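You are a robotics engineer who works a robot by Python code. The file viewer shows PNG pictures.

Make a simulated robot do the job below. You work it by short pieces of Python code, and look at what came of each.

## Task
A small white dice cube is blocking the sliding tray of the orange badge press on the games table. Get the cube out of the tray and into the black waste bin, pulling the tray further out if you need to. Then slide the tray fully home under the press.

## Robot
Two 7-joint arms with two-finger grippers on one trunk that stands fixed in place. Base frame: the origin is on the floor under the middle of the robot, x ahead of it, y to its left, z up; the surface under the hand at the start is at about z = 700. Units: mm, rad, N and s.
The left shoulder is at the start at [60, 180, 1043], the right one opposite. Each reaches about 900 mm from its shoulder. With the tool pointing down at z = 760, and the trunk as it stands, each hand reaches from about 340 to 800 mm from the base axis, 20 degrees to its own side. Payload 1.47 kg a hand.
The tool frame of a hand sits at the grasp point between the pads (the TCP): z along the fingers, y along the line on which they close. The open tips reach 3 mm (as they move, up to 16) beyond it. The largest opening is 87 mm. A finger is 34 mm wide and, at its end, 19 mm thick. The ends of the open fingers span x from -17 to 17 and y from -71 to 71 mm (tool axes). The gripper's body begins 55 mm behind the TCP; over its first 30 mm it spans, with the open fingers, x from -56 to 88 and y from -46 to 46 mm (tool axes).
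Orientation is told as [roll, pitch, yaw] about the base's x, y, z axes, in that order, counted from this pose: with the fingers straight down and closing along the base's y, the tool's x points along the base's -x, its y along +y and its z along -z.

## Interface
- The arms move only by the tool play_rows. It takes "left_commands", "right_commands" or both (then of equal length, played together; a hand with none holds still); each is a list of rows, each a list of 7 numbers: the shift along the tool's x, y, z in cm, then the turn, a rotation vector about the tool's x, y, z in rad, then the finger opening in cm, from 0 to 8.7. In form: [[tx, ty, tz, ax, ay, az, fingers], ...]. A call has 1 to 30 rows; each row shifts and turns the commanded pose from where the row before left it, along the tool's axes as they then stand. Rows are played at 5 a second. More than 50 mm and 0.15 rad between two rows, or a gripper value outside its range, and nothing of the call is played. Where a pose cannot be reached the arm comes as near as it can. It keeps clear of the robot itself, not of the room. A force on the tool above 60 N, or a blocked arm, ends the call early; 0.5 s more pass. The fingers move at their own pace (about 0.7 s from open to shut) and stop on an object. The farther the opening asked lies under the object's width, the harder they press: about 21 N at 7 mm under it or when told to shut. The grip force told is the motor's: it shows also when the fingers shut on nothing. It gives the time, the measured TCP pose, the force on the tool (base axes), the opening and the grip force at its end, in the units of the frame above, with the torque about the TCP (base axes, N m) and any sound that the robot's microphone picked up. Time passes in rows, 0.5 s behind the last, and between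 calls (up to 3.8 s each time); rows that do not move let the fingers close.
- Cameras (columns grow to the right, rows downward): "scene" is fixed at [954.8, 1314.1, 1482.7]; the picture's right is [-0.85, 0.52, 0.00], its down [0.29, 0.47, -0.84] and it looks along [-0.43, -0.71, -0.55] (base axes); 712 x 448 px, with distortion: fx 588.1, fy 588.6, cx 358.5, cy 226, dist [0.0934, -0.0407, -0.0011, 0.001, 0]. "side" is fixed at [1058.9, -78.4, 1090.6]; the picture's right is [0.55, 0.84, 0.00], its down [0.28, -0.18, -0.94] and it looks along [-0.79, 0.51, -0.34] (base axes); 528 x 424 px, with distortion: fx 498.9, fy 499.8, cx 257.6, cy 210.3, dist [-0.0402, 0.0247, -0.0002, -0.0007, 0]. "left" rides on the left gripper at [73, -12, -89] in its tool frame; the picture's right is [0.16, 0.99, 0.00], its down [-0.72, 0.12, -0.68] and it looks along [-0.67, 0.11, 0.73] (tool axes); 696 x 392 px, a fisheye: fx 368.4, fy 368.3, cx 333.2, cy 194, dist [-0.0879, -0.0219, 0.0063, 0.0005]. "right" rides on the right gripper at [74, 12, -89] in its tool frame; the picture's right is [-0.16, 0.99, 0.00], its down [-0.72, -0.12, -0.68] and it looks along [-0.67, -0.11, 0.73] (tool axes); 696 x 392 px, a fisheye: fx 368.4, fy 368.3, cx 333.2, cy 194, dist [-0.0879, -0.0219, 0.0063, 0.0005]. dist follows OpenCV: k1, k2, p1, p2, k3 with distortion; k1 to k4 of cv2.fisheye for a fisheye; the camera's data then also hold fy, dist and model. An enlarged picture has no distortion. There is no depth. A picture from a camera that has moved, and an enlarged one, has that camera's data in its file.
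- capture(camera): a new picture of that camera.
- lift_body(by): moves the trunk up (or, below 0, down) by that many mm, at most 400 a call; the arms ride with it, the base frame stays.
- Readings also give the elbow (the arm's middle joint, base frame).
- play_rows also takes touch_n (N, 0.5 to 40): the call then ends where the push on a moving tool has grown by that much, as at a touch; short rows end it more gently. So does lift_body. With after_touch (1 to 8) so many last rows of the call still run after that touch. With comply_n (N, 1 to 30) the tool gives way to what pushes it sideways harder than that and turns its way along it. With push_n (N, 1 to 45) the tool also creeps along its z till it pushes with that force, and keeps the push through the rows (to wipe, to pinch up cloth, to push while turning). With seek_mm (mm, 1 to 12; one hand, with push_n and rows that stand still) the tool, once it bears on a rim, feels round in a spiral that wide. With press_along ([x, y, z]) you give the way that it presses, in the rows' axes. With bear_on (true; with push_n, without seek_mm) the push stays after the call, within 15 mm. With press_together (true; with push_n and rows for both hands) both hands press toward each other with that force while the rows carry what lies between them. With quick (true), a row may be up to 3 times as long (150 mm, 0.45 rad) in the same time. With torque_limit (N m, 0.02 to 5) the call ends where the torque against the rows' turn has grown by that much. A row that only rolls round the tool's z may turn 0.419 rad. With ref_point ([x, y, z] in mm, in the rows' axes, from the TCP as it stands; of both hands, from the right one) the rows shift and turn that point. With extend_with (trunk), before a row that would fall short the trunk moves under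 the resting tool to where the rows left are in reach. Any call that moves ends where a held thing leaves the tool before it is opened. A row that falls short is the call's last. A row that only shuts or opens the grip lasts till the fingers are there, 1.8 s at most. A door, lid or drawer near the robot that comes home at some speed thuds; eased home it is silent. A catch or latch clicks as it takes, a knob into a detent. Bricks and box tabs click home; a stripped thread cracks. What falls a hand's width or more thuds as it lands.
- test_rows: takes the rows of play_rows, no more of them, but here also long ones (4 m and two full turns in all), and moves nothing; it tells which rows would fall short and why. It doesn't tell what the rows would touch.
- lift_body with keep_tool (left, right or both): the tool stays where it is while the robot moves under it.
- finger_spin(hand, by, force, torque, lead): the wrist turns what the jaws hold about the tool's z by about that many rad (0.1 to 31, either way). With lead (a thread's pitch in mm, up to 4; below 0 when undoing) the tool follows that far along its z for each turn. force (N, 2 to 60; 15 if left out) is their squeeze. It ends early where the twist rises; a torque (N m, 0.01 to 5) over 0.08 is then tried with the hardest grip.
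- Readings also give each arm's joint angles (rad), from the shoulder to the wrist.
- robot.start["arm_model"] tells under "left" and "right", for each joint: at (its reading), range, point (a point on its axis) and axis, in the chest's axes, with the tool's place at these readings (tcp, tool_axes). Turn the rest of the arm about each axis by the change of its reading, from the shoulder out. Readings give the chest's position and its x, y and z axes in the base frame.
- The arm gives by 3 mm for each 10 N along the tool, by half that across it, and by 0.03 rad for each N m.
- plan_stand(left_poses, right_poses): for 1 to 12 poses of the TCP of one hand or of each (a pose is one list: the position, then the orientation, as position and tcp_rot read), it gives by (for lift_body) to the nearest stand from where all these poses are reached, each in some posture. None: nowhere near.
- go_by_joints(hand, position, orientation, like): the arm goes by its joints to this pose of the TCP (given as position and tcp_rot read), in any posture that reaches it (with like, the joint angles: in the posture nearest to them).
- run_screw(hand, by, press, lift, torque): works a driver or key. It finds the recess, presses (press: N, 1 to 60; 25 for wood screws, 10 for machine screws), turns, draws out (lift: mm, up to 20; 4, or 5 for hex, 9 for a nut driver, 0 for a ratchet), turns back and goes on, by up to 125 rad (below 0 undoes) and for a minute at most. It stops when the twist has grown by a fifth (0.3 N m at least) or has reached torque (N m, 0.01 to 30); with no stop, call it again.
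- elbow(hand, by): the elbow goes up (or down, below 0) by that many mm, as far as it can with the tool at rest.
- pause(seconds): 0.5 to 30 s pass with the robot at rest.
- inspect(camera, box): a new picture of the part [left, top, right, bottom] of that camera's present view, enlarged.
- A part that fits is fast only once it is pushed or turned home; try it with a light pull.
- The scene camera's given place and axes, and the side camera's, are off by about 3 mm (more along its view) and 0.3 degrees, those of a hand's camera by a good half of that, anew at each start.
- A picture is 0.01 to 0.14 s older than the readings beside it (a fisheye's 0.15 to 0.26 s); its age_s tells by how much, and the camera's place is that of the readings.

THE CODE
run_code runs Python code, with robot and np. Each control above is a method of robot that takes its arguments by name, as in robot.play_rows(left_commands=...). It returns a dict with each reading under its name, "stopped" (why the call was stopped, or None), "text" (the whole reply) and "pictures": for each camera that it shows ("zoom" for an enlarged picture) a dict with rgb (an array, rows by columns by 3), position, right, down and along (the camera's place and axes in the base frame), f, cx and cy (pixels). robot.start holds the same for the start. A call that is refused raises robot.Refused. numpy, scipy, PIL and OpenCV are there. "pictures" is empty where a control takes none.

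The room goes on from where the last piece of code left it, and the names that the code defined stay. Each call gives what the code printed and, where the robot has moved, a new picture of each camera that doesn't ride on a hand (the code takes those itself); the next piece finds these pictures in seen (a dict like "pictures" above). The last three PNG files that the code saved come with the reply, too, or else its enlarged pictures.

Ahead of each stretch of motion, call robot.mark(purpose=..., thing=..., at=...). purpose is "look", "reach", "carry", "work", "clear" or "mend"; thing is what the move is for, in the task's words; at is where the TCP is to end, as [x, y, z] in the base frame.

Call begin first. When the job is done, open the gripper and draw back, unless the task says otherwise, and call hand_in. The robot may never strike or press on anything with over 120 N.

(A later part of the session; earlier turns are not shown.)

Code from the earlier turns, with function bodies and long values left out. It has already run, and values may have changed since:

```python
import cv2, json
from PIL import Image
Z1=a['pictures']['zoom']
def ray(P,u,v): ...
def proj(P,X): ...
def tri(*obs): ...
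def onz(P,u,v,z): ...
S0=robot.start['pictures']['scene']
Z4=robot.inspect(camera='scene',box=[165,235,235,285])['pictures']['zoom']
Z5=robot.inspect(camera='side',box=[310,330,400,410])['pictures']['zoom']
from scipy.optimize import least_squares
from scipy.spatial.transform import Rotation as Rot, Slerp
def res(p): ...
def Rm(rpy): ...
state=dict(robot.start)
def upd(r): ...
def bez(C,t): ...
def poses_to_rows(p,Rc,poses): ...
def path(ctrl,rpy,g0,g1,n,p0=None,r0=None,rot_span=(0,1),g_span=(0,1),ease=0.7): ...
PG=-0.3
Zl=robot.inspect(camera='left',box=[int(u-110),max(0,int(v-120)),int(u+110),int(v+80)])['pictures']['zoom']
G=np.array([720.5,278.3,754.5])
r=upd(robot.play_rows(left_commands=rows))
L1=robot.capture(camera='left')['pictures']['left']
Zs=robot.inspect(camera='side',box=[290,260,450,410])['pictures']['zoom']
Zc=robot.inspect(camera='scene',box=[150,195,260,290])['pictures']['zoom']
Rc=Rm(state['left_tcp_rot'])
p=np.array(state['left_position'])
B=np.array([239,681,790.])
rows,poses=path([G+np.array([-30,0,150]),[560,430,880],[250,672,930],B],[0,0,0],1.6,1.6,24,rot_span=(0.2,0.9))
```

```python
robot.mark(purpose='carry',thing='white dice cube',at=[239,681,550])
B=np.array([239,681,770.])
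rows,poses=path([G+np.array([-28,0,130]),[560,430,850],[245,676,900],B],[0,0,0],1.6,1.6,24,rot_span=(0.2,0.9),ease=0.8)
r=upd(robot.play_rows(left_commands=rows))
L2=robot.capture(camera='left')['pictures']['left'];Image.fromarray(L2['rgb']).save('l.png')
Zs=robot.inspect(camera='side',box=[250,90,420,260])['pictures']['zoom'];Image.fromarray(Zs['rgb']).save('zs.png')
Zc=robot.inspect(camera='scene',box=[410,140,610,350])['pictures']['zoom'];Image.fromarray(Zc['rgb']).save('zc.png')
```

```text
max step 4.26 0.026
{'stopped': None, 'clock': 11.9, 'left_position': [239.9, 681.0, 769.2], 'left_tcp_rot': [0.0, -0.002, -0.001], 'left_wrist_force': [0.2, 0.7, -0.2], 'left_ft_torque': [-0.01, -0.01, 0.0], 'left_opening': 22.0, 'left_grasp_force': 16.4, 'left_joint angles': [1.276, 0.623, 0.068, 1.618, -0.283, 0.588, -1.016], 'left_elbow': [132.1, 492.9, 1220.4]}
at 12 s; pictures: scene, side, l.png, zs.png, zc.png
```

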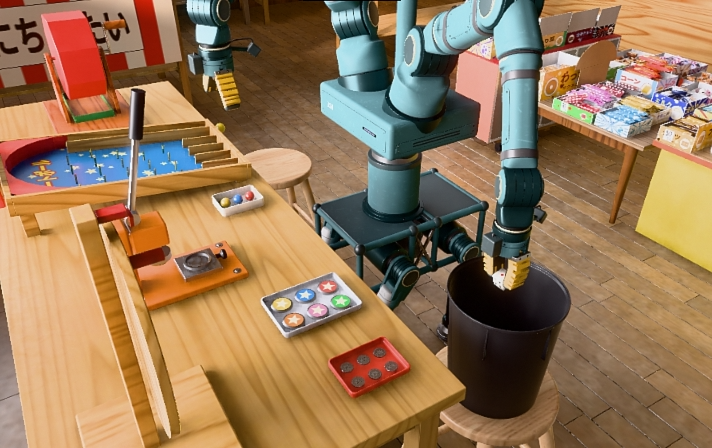

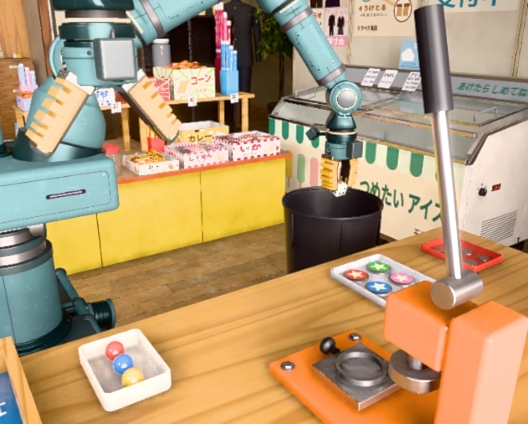

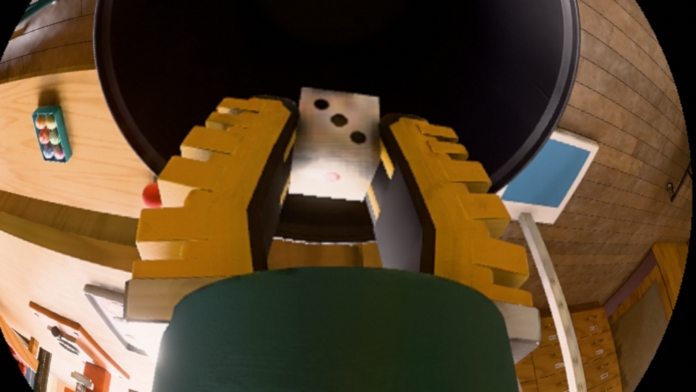

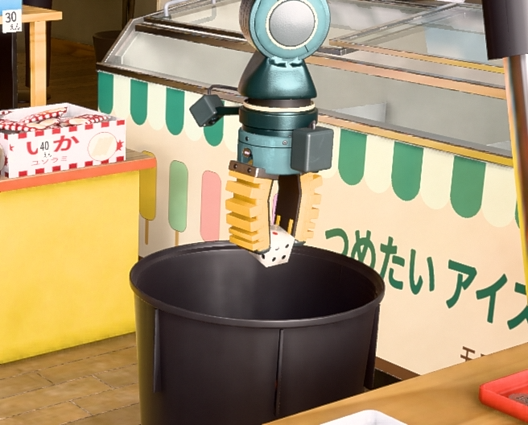

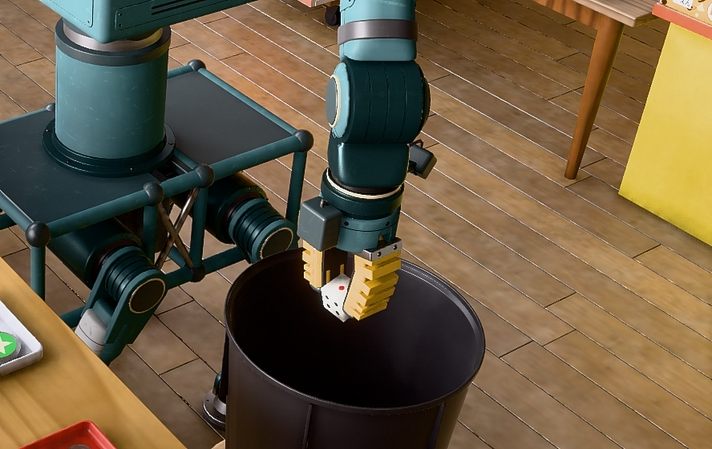

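```python
pts=np.array([onz(L2,u,v,714) for u,v in [(93,20),(105,100),(150,170),(320,242),(520,172),(565,105),(581,30)]])
s=least_squares(lambda p:np.hypot(pts[:,0]-p[0],pts[:,1]-p[1])-p[2],[217,678,120]);print(s.x,s.fun.round(1))
im=(255*(L2['rgb']/255.)**0.4).astype(np.uint8);Image.fromarray(im).save('l.png')
print('cam corner',tri((Zs,189,108),(Zc,437,160)))
for z in (445,460): print([onz(L2,u,v,z) for u,v in [(262,10),(330,45),(405,10)]])
```

```text
[218.36919876 678.27818828 122.17901073] [-0.3 -0.2  0.7 -0.2  0.1 -0.6  0.6]
cam corner (array([127.7, 665.4, 862.5]), [0.2, 0.2])
[array([274.3, 602.2, 445. ]), array([310.8, 686.9, 445. ]), array([248.5, 764.2, 445. ])]
[array([270.4, 604.6, 460. ]), array([305.6, 686.2, 460. ]), array([245.5, 760.7, 460. ])]
at 12 s; pictures: l.png
```

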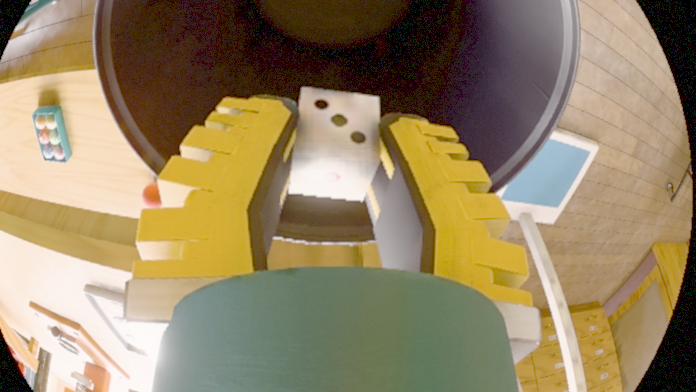

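```python
robot.mark(purpose='carry',thing='white dice cube',at=[243,682,545])
rows,poses=path([[243,682,720],[243,682,545]],[0,0,0],1.6,1.6,10,ease=0.8)
r=upd(robot.play_rows(left_commands=rows))
if r['stopped'] is None:
    robot.mark(purpose='clear',thing='white dice cube',at=[243,682,545])
    r=upd(robot.play_rows(left_commands=[[0,0,0,0,0,0,4.0]]));print(r['text'])
L3=robot.capture(camera='left')['pictures']['left'];Image.fromarray((255*(L3['rgb']/255.)**0.6).astype(np.uint8)).save('l.png')
T1=robot.inspect(camera='side',box=[300,310,460,424])['pictures']['zoom'];Image.fromarray(T1['rgb']).save('zs.png')
T2=robot.inspect(camera='scene',box=[135,230,245,300])['pictures']['zoom'];Image.fromarray(T2['rgb']).save('zc.png')
```

```text
max step 3.22 0.0
{'stopped': None, 'clock': 14.4, 'left_position': [239.6, 681.1, 547.3], 'left_tcp_rot': [0.0, -0.002, -0.001], 'left_wrist_force': [-0.2, 0.1, -0.5], 'left_ft_torque': [0.0, 0.0, 0.02], 'left_opening': 22.0, 'left_grasp_force': 16.1, 'left_joint angles': [1.295, 1.161, 0.049, 1.244, -0.351, 0.421, -0.986], 'left_elbow': [157.6, 531.4, 1030.6]}
{'stopped': None, 'clock': 15.1, 'left_position': [239.7, 681.1, 547.4], 'left_tcp_rot': [-0.005, 0.003, 0.001], 'left_wrist_force': [0.5, -0.3, 0.6], 'left_ft_torque': [-0.01, -0.01, -0.02], 'left_opening': 42.0, 'left_grasp_force': 4.5, 'left_joint angles': [1.295, 1.164, 0.051, 1.236, -0.349, 0.435, -0.988], 'left_elbow': [157.6, 531.4, 1030.6]}
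clock: 15.1
left_position: [239.7, 681.1, 547.4]
left_tcp_rot: [-0.005, 0.003, 0.001]
left_wrist_force: [0.5, -0.3, 0.6]
left_mean force: [-0.09, 0.05, -0.16]
left_ft_torque: [-0.01, -0.01, -0.02]
left_opening: 42.0
left_grasp_force: 4.5
left_joint angles: [1.295, 1.164, 0.051, 1.236, -0.349, 0.435, -0.988]
left_elbow: [157.6, 531.4, 1030.6]
right_position: [557.9, 67.1, 986.3]
right_tcp_rot: [0.001, 0.0, 0.0]
right_wrist_force: [-0.3, 0.7, -0.4]
right_mean force: [0.26, 0.06, -0.22]
right_ft_torque: [0.03, -0.01, -0.01]
right_opening: 86.9
right_grasp_force: 0.0
right_joint angles: [-0.623, 0.806, -0.176, 1.459, -0.208, 1.061, 0.607]
right_elbow: [298.1, -105.7, 1307.9]
left joints allow a turn about the tool's z of: [2.443, -4.887]
trunk travel left (down, up): [-42.0, 188.0]
chest position: [30.0, -0.1, 1042.7]
chest axes: [[1.0, 0.0, 0.0], [0.0, 1.0, 0.0], [0.0, 0.0, 1.0]]
at 15 s; pictures: scene, side, l.png, zs.png, zc.png
```

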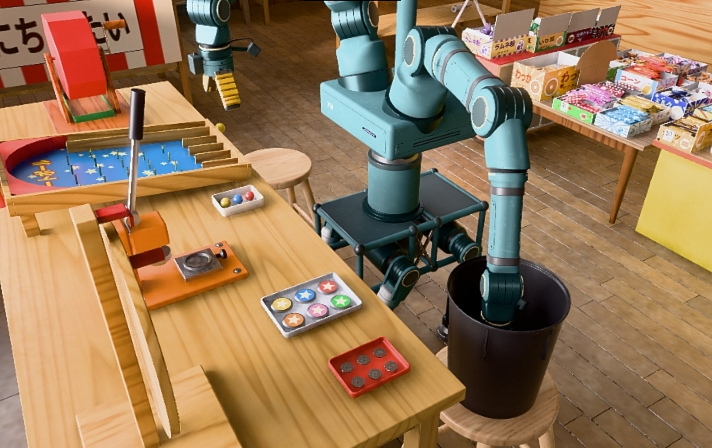

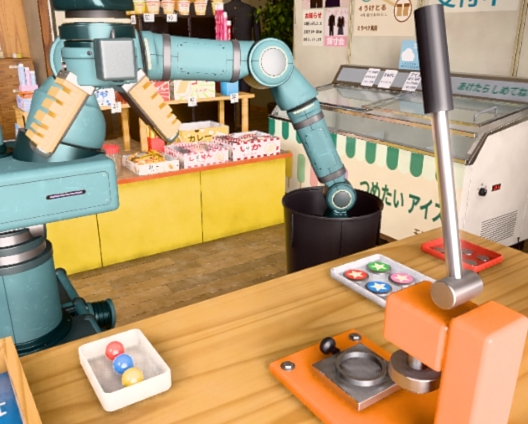

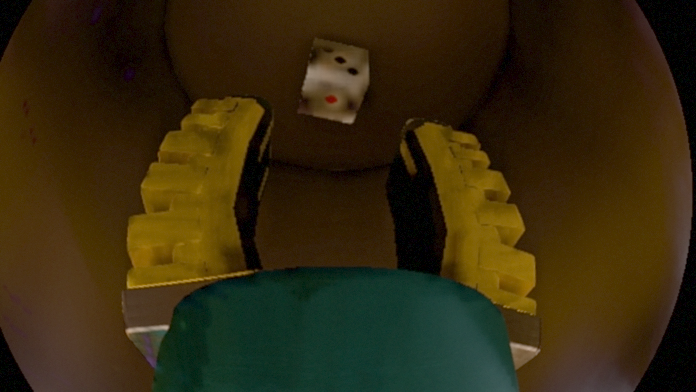

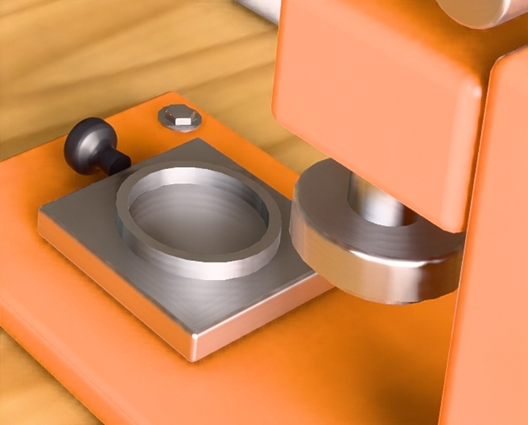

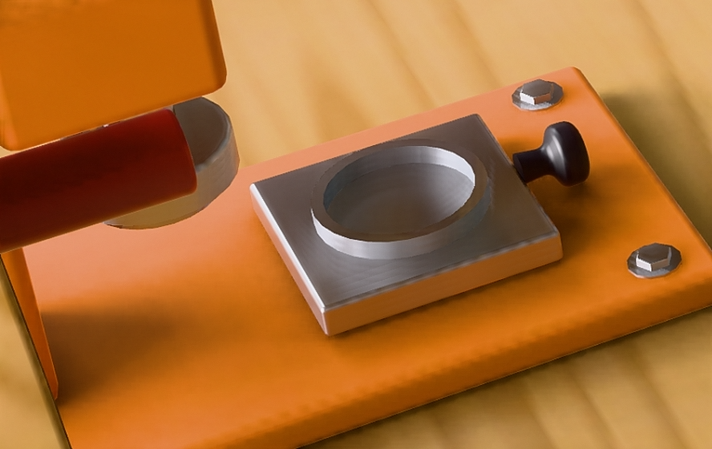

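```python
def ony(P,u,v,y):
    o,d=ray(P,u,v);return (o+d*(y-o[1])/d[1]).round(1)
print('ring centre side',ony(T1,199,212,278),'ram',ony(T1,383,208,278))
print('ring centre',tri((T1,199,212),(T2,400,191)))
print('plate corner -x+y', tri((T1,172,91),(Z1,570,293)))
print('tray bottom corner',onz(T1,194,362,714),onz(T1,194,335,726))
print('knob face',[ony(T2,u,v,276) for u,v in [(587,152),(562,122),(574,186)]])
PP=-0.28
Rp=Rm([0,PP,0])
K=np.array([630,278.3,741.])
print('corners',K+Rp@[17,0,15],K+Rp@[-17,0,15])
p0=np.array(state['left_position'])
def path2(pts,rpy,g0,g1,n,rot_span,g_span,ease=0.8):
    p=np.array(state['left_position'],float);Rc=Rm(state['left_tcp_rot'])
    B=np.array(pts);S=np.r_[0,np.cumsum(np.linalg.norm(np.diff(B,axis=0),axis=1))]
    sl=Slerp([0,1],Rot.from_matrix([Rc,Rm(rpy)]));poses=[]
    w=np.minimum(1,np.minimum((np.arange(n)+0.7)/3.5,(n-np.arange(n)-0.4)/5));w=np.cumsum(w)/w.sum()
    for s in w:
        q=np.array([np.interp(s*S[-1],S,B[:,k]) for k in range(3)])
        a=np.clip((s-rot_span[0])/(rot_span[1]-rot_span[0]),0,1);b=np.clip((s-g_span[0])/(g_span[1]-g_span[0]),0,1)
        poses.append((q,sl(a).as_matrix(),g0+(g1-g0)*b))
    rows=poses_to_rows(p,Rc,poses);A=np.array(rows)
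    print('max step',np.linalg.norm(A[:,:3],axis=1).max().round(2),np.linalg.norm(A[:,3:6],axis=1).max().round(3))
    return rows,poses
a=np.array([241,681,700.])
pts=[p0]+[bez([a,a+[0,0,170],[400,520,830],[585,280,815],K],t) for t in np.linspace(0,1,300)]
rows,poses=path2(pts,[0,PP,0],4.0,0,25,(0.35,0.9),(0.4,0.6))
for r_ in rows:
    if r_[6]<1.3:r_[6]=0.0
print(np.array([[*p[0],r_[6]*10] for p,r_ in zip(poses,rows)]).round())
push=[*(Rp.T@[4.8,0,0]),0,0,0,0]
print(robot.test_rows(left_commands=rows+[[float(x) for x in push]]*2)['text'])
```

```text
ring centre side [727.5 278.  733.8] ram [801.2 278.  781.9]
ring centre (array([725.3, 277.7, 734.9]), [2.4, 2.4])
plate corner -x+y (array([641.2, 346.1, 713.8]), [2.6, 2.6])
tray bottom corner [764.3 241.9 714. ] [764.9 240.2 726. ]
knob face [array([659.2, 276. , 727.1]), array([666.1, 276. , 742.1]), array([665.4, 276. , 715.1])]
corners [617.80739228 278.3        721.8861224 ] [650.48327718 278.3        731.28221445]
max step 3.79 0.024
[[240. 681. 555.  40.]
 [240. 681. 573.  40.]
 [240. 681. 603.  40.]
 [240. 681. 641.  40.]
 [241. 681. 678.  40.]
 [242. 680. 716.  40.]
 [249. 673. 753.  40.]
 [265. 656. 782.  40.]
 [287. 632. 802.  40.]
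 [311. 606. 813.  40.]
 [336. 578. 819.  30.]
 [362. 550. 823.  21.]
 [387. 522. 823.   0.]
 [412. 494. 822.   0.]
 [437. 466. 820.   0.]
 [463. 437. 817.   0.]
 [488. 410. 812.   0.]
 [513. 382. 806.   0.]
 [539. 355. 798.   0.]
 [564. 329. 789.   0.]
 [588. 306. 778.   0.]
 [607. 290. 766.   0.]
 [620. 281. 754.   0.]
 [628. 279. 745.   0.]
 [630. 278. 741.   0.]]
every row is in reach
at 15 s; pictures: scene, side
```

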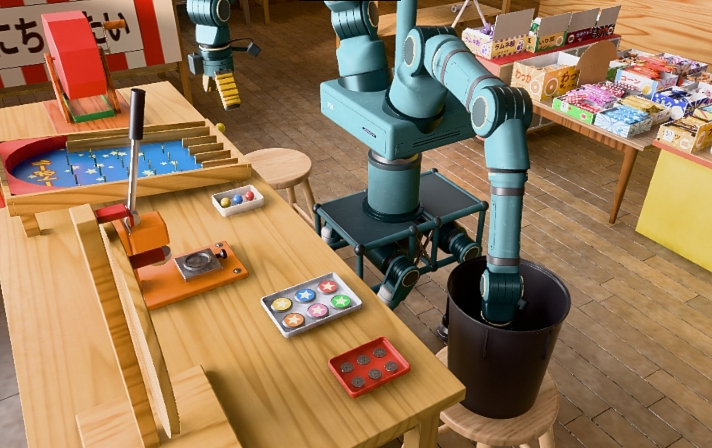

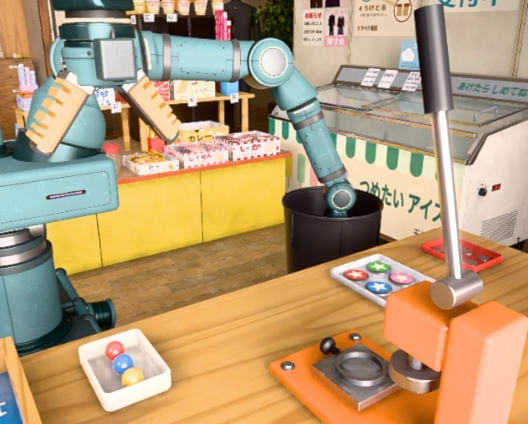

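```python
K=np.array([631,278.3,739.])
pts=[p0]+[bez([a,a+[0,0,170],[400,520,830],[585,280,815],K],t) for t in np.linspace(0,1,300)]
rows,poses=path2(pts,[0,PP,0],4.0,0,25,(0.35,0.9),(0.4,0.6))
for r_ in rows:
    if r_[6]<1.3:r_[6]=0.0
robot.mark(purpose='reach',thing='sliding tray',at=[float(x) for x in K])
r=upd(robot.play_rows(left_commands=rows))
L4=robot.capture(camera='left')['pictures']['left'];Image.fromarray(L4['rgb']).save('l.png')
T3=robot.inspect(camera='side',box=[270,300,410,424])['pictures']['zoom'];Image.fromarray(T3['rgb']).save('zs.png')
T4=robot.inspect(camera='scene',box=[170,220,270,290])['pictures']['zoom'];Image.fromarray(T4['rgb']).save('zc.png')
```

```text
max step 3.8 0.024
{'stopped': None, 'clock': 20.9, 'left_position': [634.4, 278.2, 737.8], 'left_tcp_rot': [0.003, -0.28, 0.001], 'left_wrist_force': [-0.2, 0.0, 0.6], 'left_ft_torque': [0.02, 0.05, -0.01], 'left_opening': 0.2, 'left_grasp_force': 15.8, 'left_joint angles': [0.096, 0.969, -0.222, 1.599, -0.391, 0.251, 0.124], 'left_elbow': [377.3, 277.0, 1195.1]}
at 21 s; pictures: scene, side, l.png, zs.png, zc.png
```

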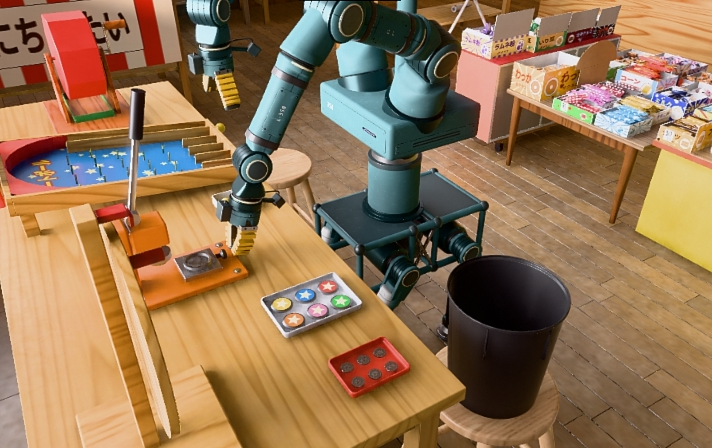

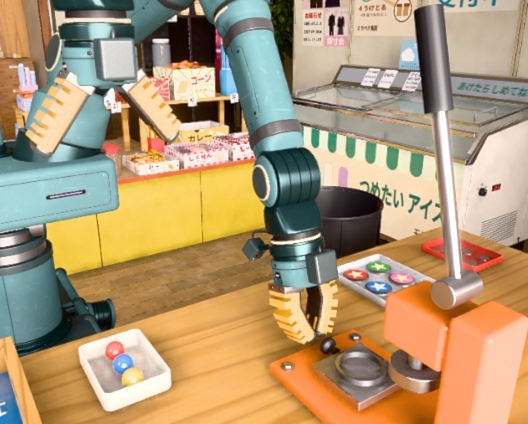

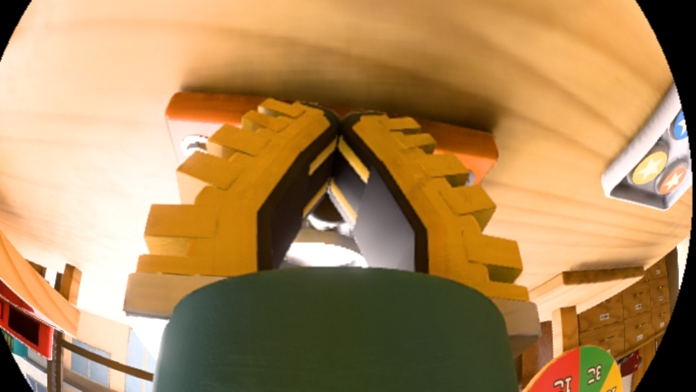

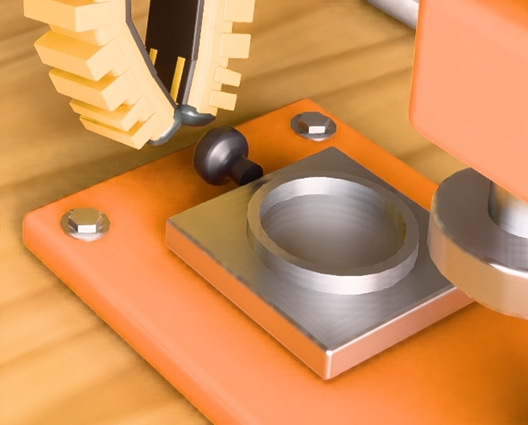

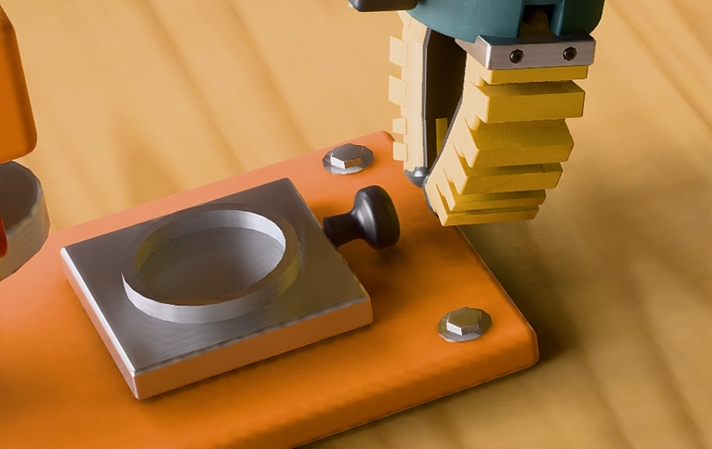

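```python
Rc=Rm(state['left_tcp_rot']);p=np.array(state['left_position'])
X,e=tri((T3,181,112),(T4,426,178));print('tip seam',X,e,Rc.T@(X-p))
print('knob',tri((T3,220,156),(T4,377,217)))
print('rib rear',ony(T3,82,122,262),ony(T3,137,148,262),'pad low',ony(T3,156,143,268))
print('scene rib',ony(T4,535,218,293),ony(T4,443,225,293))
print(p+Rc@[17,0,16],p+Rc@[-17,0,16])
```

```text
tip seam [648.7 275.3 736.5] [2.0, 2.0] [-13.38103649  -2.92988677   5.19168815]
knob (array([668.3, 277.4, 728.5]), [2.5, 2.5])
rib rear [607.8 262.  712.2] [642.2 262.  720.2] pad low [645.9 268.  722.3]
scene rib [617.  293.  720.9] [649.1 293.  730.1]
[622.48368599 278.23608363 717.72513616] [655.15955455 278.26875951 727.12122821]
at 21 s; pictures: none, as the robot has not moved
```

```python
steps=[[3,0,-1.5],[4,0,-1.0]]+[[5,0,0]]*13+[[3,0,0]]+[[2,0,0]]*2+[[1.5,0,0]]*9
rows=[[*[float(x) for x in Rc.T@np.array(s)/10],0,0,0,0] for s in steps];print(len(rows),np.sum(steps,0))
robot.mark(purpose='work',thing='sliding tray',at=[717,278,735])
r=upd(robot.play_rows(left_commands=rows,touch_n=10));print(r['text'])
L5=robot.capture(camera='left')['pictures']['left'];Image.fromarray(L5['rgb']).save('l.png')
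T5=robot.inspect(camera='side',box=[310,290,470,424])['pictures']['zoom'];Image.fromarray(T5['rgb']).save('zs.png')
T6=robot.inspect(camera='scene',box=[135,230,245,300])['pictures']['zoom'];Image.fromarray(T6['rgb']).save('zc.png')
```

```text
27 [92.5  0.  -2.5]
{'stopped': "stopped in row 27 (left hand): the force on the tool changed by as much as was asked; the commanded pose now lies on the row's line, as far along as the tool got", 'clock': 26.9, 'left_position': [720.5, 277.5, 732.5], 'left_tcp_rot': [0.004, -0.276, 0.004], 'left_wrist_force': [-1.4, 0.1, 0.3], 'left_ft_torque': [-0.03, -0.05, 0.04], 'left_opening': 0.2, 'left_grasp_force': 16.3, 'left_joint angles': [0.152, 1.155, -0.122, 1.154, -0.351, 0.517, 0.051], 'left_elbow': [404.8, 272.2, 1127.2]}
clock: 26.9
left_position: [720.5, 277.5, 732.5]
left_tcp_rot: [0.004, -0.276, 0.004]
left_wrist_force: [-1.4, 0.1, 0.3]
left_ft_torque: [-0.03, -0.05, 0.04]
left_opening: 0.2
left_grasp_force: 16.3
left_joint angles: [0.152, 1.155, -0.122, 1.154, -0.351, 0.517, 0.051]
left_elbow: [404.8, 272.2, 1127.2]
right_position: [557.7, 67.1, 986.4]
right_tcp_rot: [0.001, 0.0, 0.0]
right_wrist_force: [-0.3, -0.3, -0.3]
right_ft_torque: [0.02, 0.04, 0.03]
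right_opening: 86.9
right_grasp_force: 0.0
right_joint angles: [-0.623, 0.806, -0.176, 1.459, -0.208, 1.063, 0.607]
right_elbow: [298.1, -105.7, 1307.9]
left joints allow a turn about the tool's z of: [3.491, -3.665]
trunk travel left (down, up): [-42.0, 188.0]
chest position: [29.8, -0.1, 1042.7]
chest axes: [[1.0, 0.0, 0.0002], [0.0, 1.0, 0.0], [-0.0002, 0.0, 1.0]]
stopped in row 27 (left hand): the force on the tool changed by as much as was asked; the commanded pose now lies on the row's line, as far along as the tool got
at 27 s; pictures: scene, side, l.png, zs.png, zc.png
```

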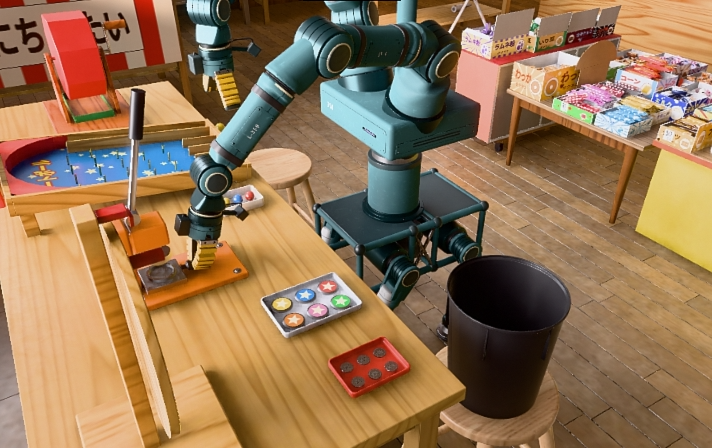

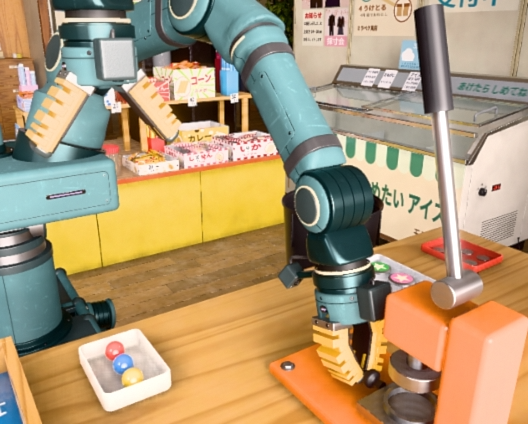

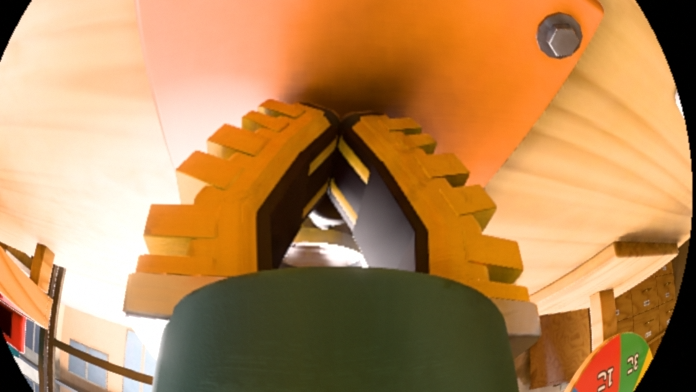

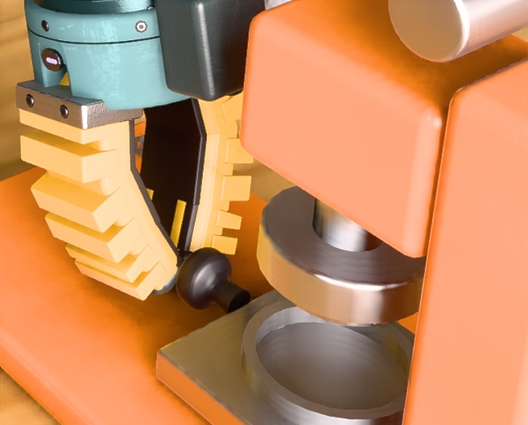

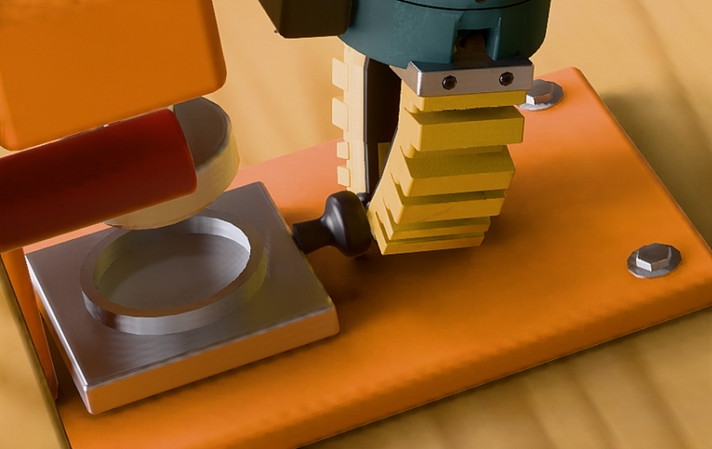

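```python
print('corner b now',tri((T5,158,352),(T6,260,181)),'before',tri((T1,39,208),(T2,479,114)))
print('corner c',onz(T6,336,309,727),onz(T2,560,234,727))
print('corner d',onz(T6,85,386,727),onz(T2,325,307,727))
print('column foot',onz(T6,57,398,714))
print('ring centre',tri((T5,334,358),(T6,172,263)))
# edges toward the robot: tangent rays, offset from the axis y=278
def circ(P,uv,z):
    pts=np.array([onz(P,u,v,z) for u,v in uv])
    s=least_squares(lambda p:np.hypot(pts[:,0]-p[0],pts[:,1]-p[1])-p[2],[800,278,28]);return s.x.round(1),np.abs(s.fun).max().round(1)
for z in (733,735): print('ring',z,circ(T5,[(242,343),(252,318),(250,375),(290,407),(340,420),(390,416)],z))
for z in (778,780,782,784): print('die top',z,circ(T5,[(261,220),(272,198),(295,186),(270,246),(305,273),(360,285),(410,279)],z))
for z in (733,735): print('ring s',z,circ(T6,[(80,280),(100,305),(150,317),(210,305),(250,275),(263,245),(240,217)],z))
for z in (764,766,768,770): print('die bottom s',z,circ(T6,[(106,223),(140,229),(180,222),(215,203),(234,180),(239,160)],z))
```

```text
corner b now (array([761.2, 238.1, 728. ]), [2.2, 2.2]) before (array([685.5, 238.9, 727.6]), [2.5, 2.5])
corner c [758.6 315.5 727. ] [683.3 314.9 727. ]
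corner d [837.6 312.6 727. ] [761.3 312.6 727. ]
column foot [844.7 296.8 714. ]
ring centre (array([800.6, 277.6, 735.4]), [2.1, 2.1])
ring 733 (array([800.5, 277.3,  27.7]), np.float64(0.5))
ring 735 (array([802. , 275.4,  27.6]), np.float64(0.5))
die top 778 (array([797.1, 282.2,  26.1]), np.float64(0.6))
die top 780 (array([798.7, 279.9,  26. ]), np.float64(0.6))
die top 782 (array([800.4, 277.6,  25.7]), np.float64(0.6))
die top 784 (array([802.1, 275.3,  25.6]), np.float64(0.5))
ring s 733 (array([797.8, 271.9,  28.5]), np.float64(0.6))
ring s 735 (array([798.2, 274.7,  28.4]), np.float64(0.6))
die bottom s 764 (array([796.3, 270.5,  24.9]), np.float64(0.7))
die bottom s 766 (array([796.8, 273.3,  24.9]), np.float64(0.7))
die bottom s 768 (array([797.2, 276.2,  24.8]), np.float64(0.7))
die bottom s 770 (array([797.7, 279.1,  24.8]), np.float64(0.7))
at 27 s; pictures: none, as the robot has not moved
```

```python
E=[585,285,860]
robot.mark(purpose='clear',thing='sliding tray',at=E)
rows,poses=path([[655,278,755],E],[0,-0.2,0],0,8.7,9,g_span=(0.15,0.95),ease=0.8)
for r_ in rows:
    if r_[6]<1.3:r_[6]=0.0
r=upd(robot.play_rows(left_commands=rows))
T7=robot.inspect(camera='side',box=[310,290,470,424])['pictures']['zoom'];Image.fromarray(T7['rgb']).save('zs.png')
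T8=robot.inspect(camera='scene',box=[135,230,245,300])['pictures']['zoom'];Image.fromarray(T8['rgb']).save('zc.png')
L6=robot.capture(camera='left')['pictures']['left'];Image.fromarray(L6['rgb']).save('l.png')
```

```text
max step 3.05 0.012
{'stopped': None, 'clock': 29.1, 'left_position': [583.3, 284.8, 860.1], 'left_tcp_rot': [-0.003, -0.206, -0.005], 'left_wrist_force': [0.4, -0.6, -0.8], 'left_ft_torque': [0.02, 0.0, 0.01], 'left_opening': 86.7, 'left_grasp_force': 0.1, 'left_joint angles': [0.044, 0.642, -0.206, 1.796, -0.382, 0.466, 0.089], 'left_elbow': [306.0, 288.8, 1290.5]}
at 29 s; pictures: scene, side, zs.png, zc.png, l.png
```

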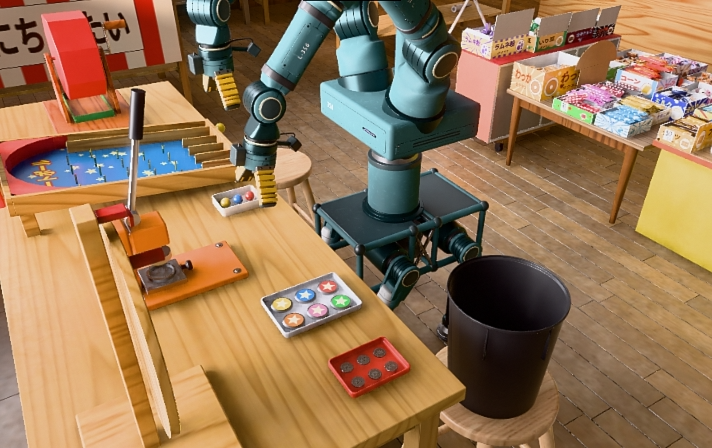

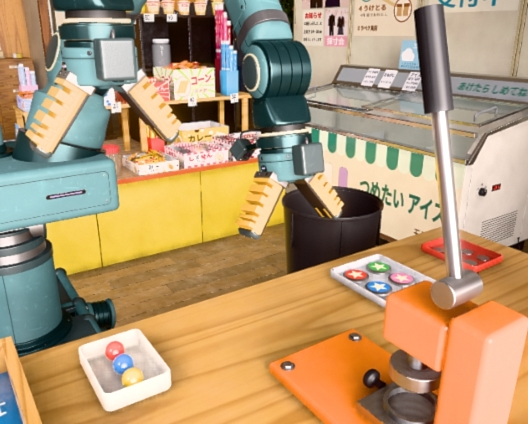

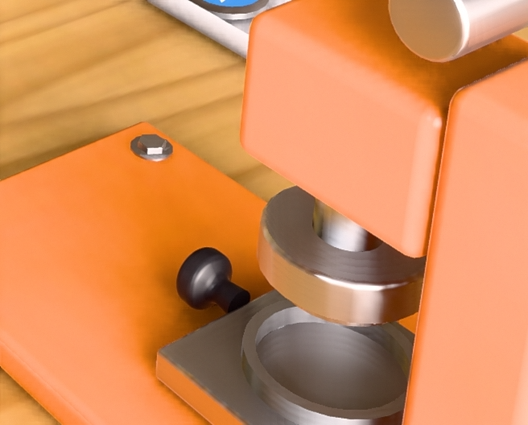

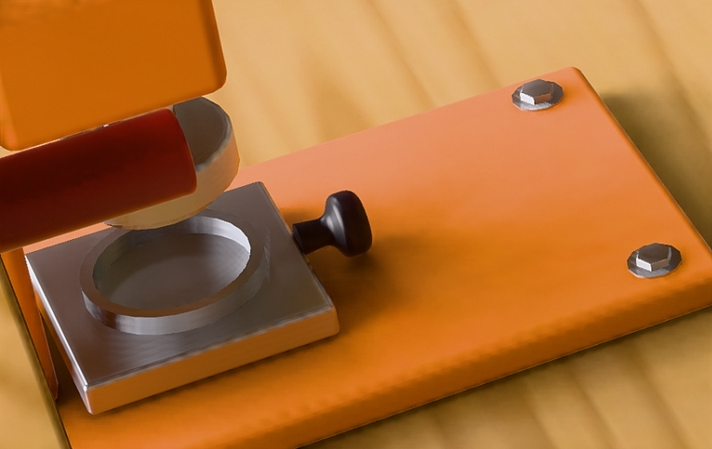

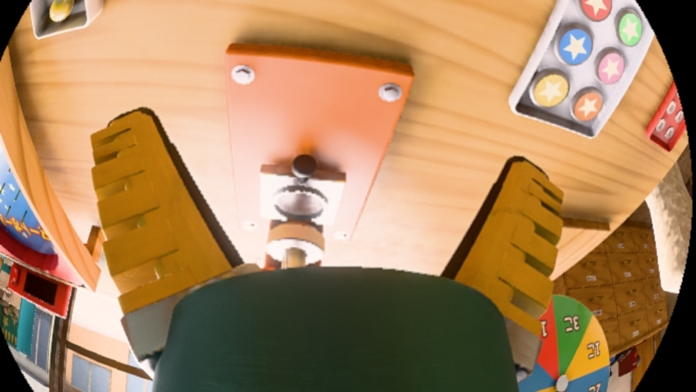

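Request:
hand_in()

```text
Handed in.
```

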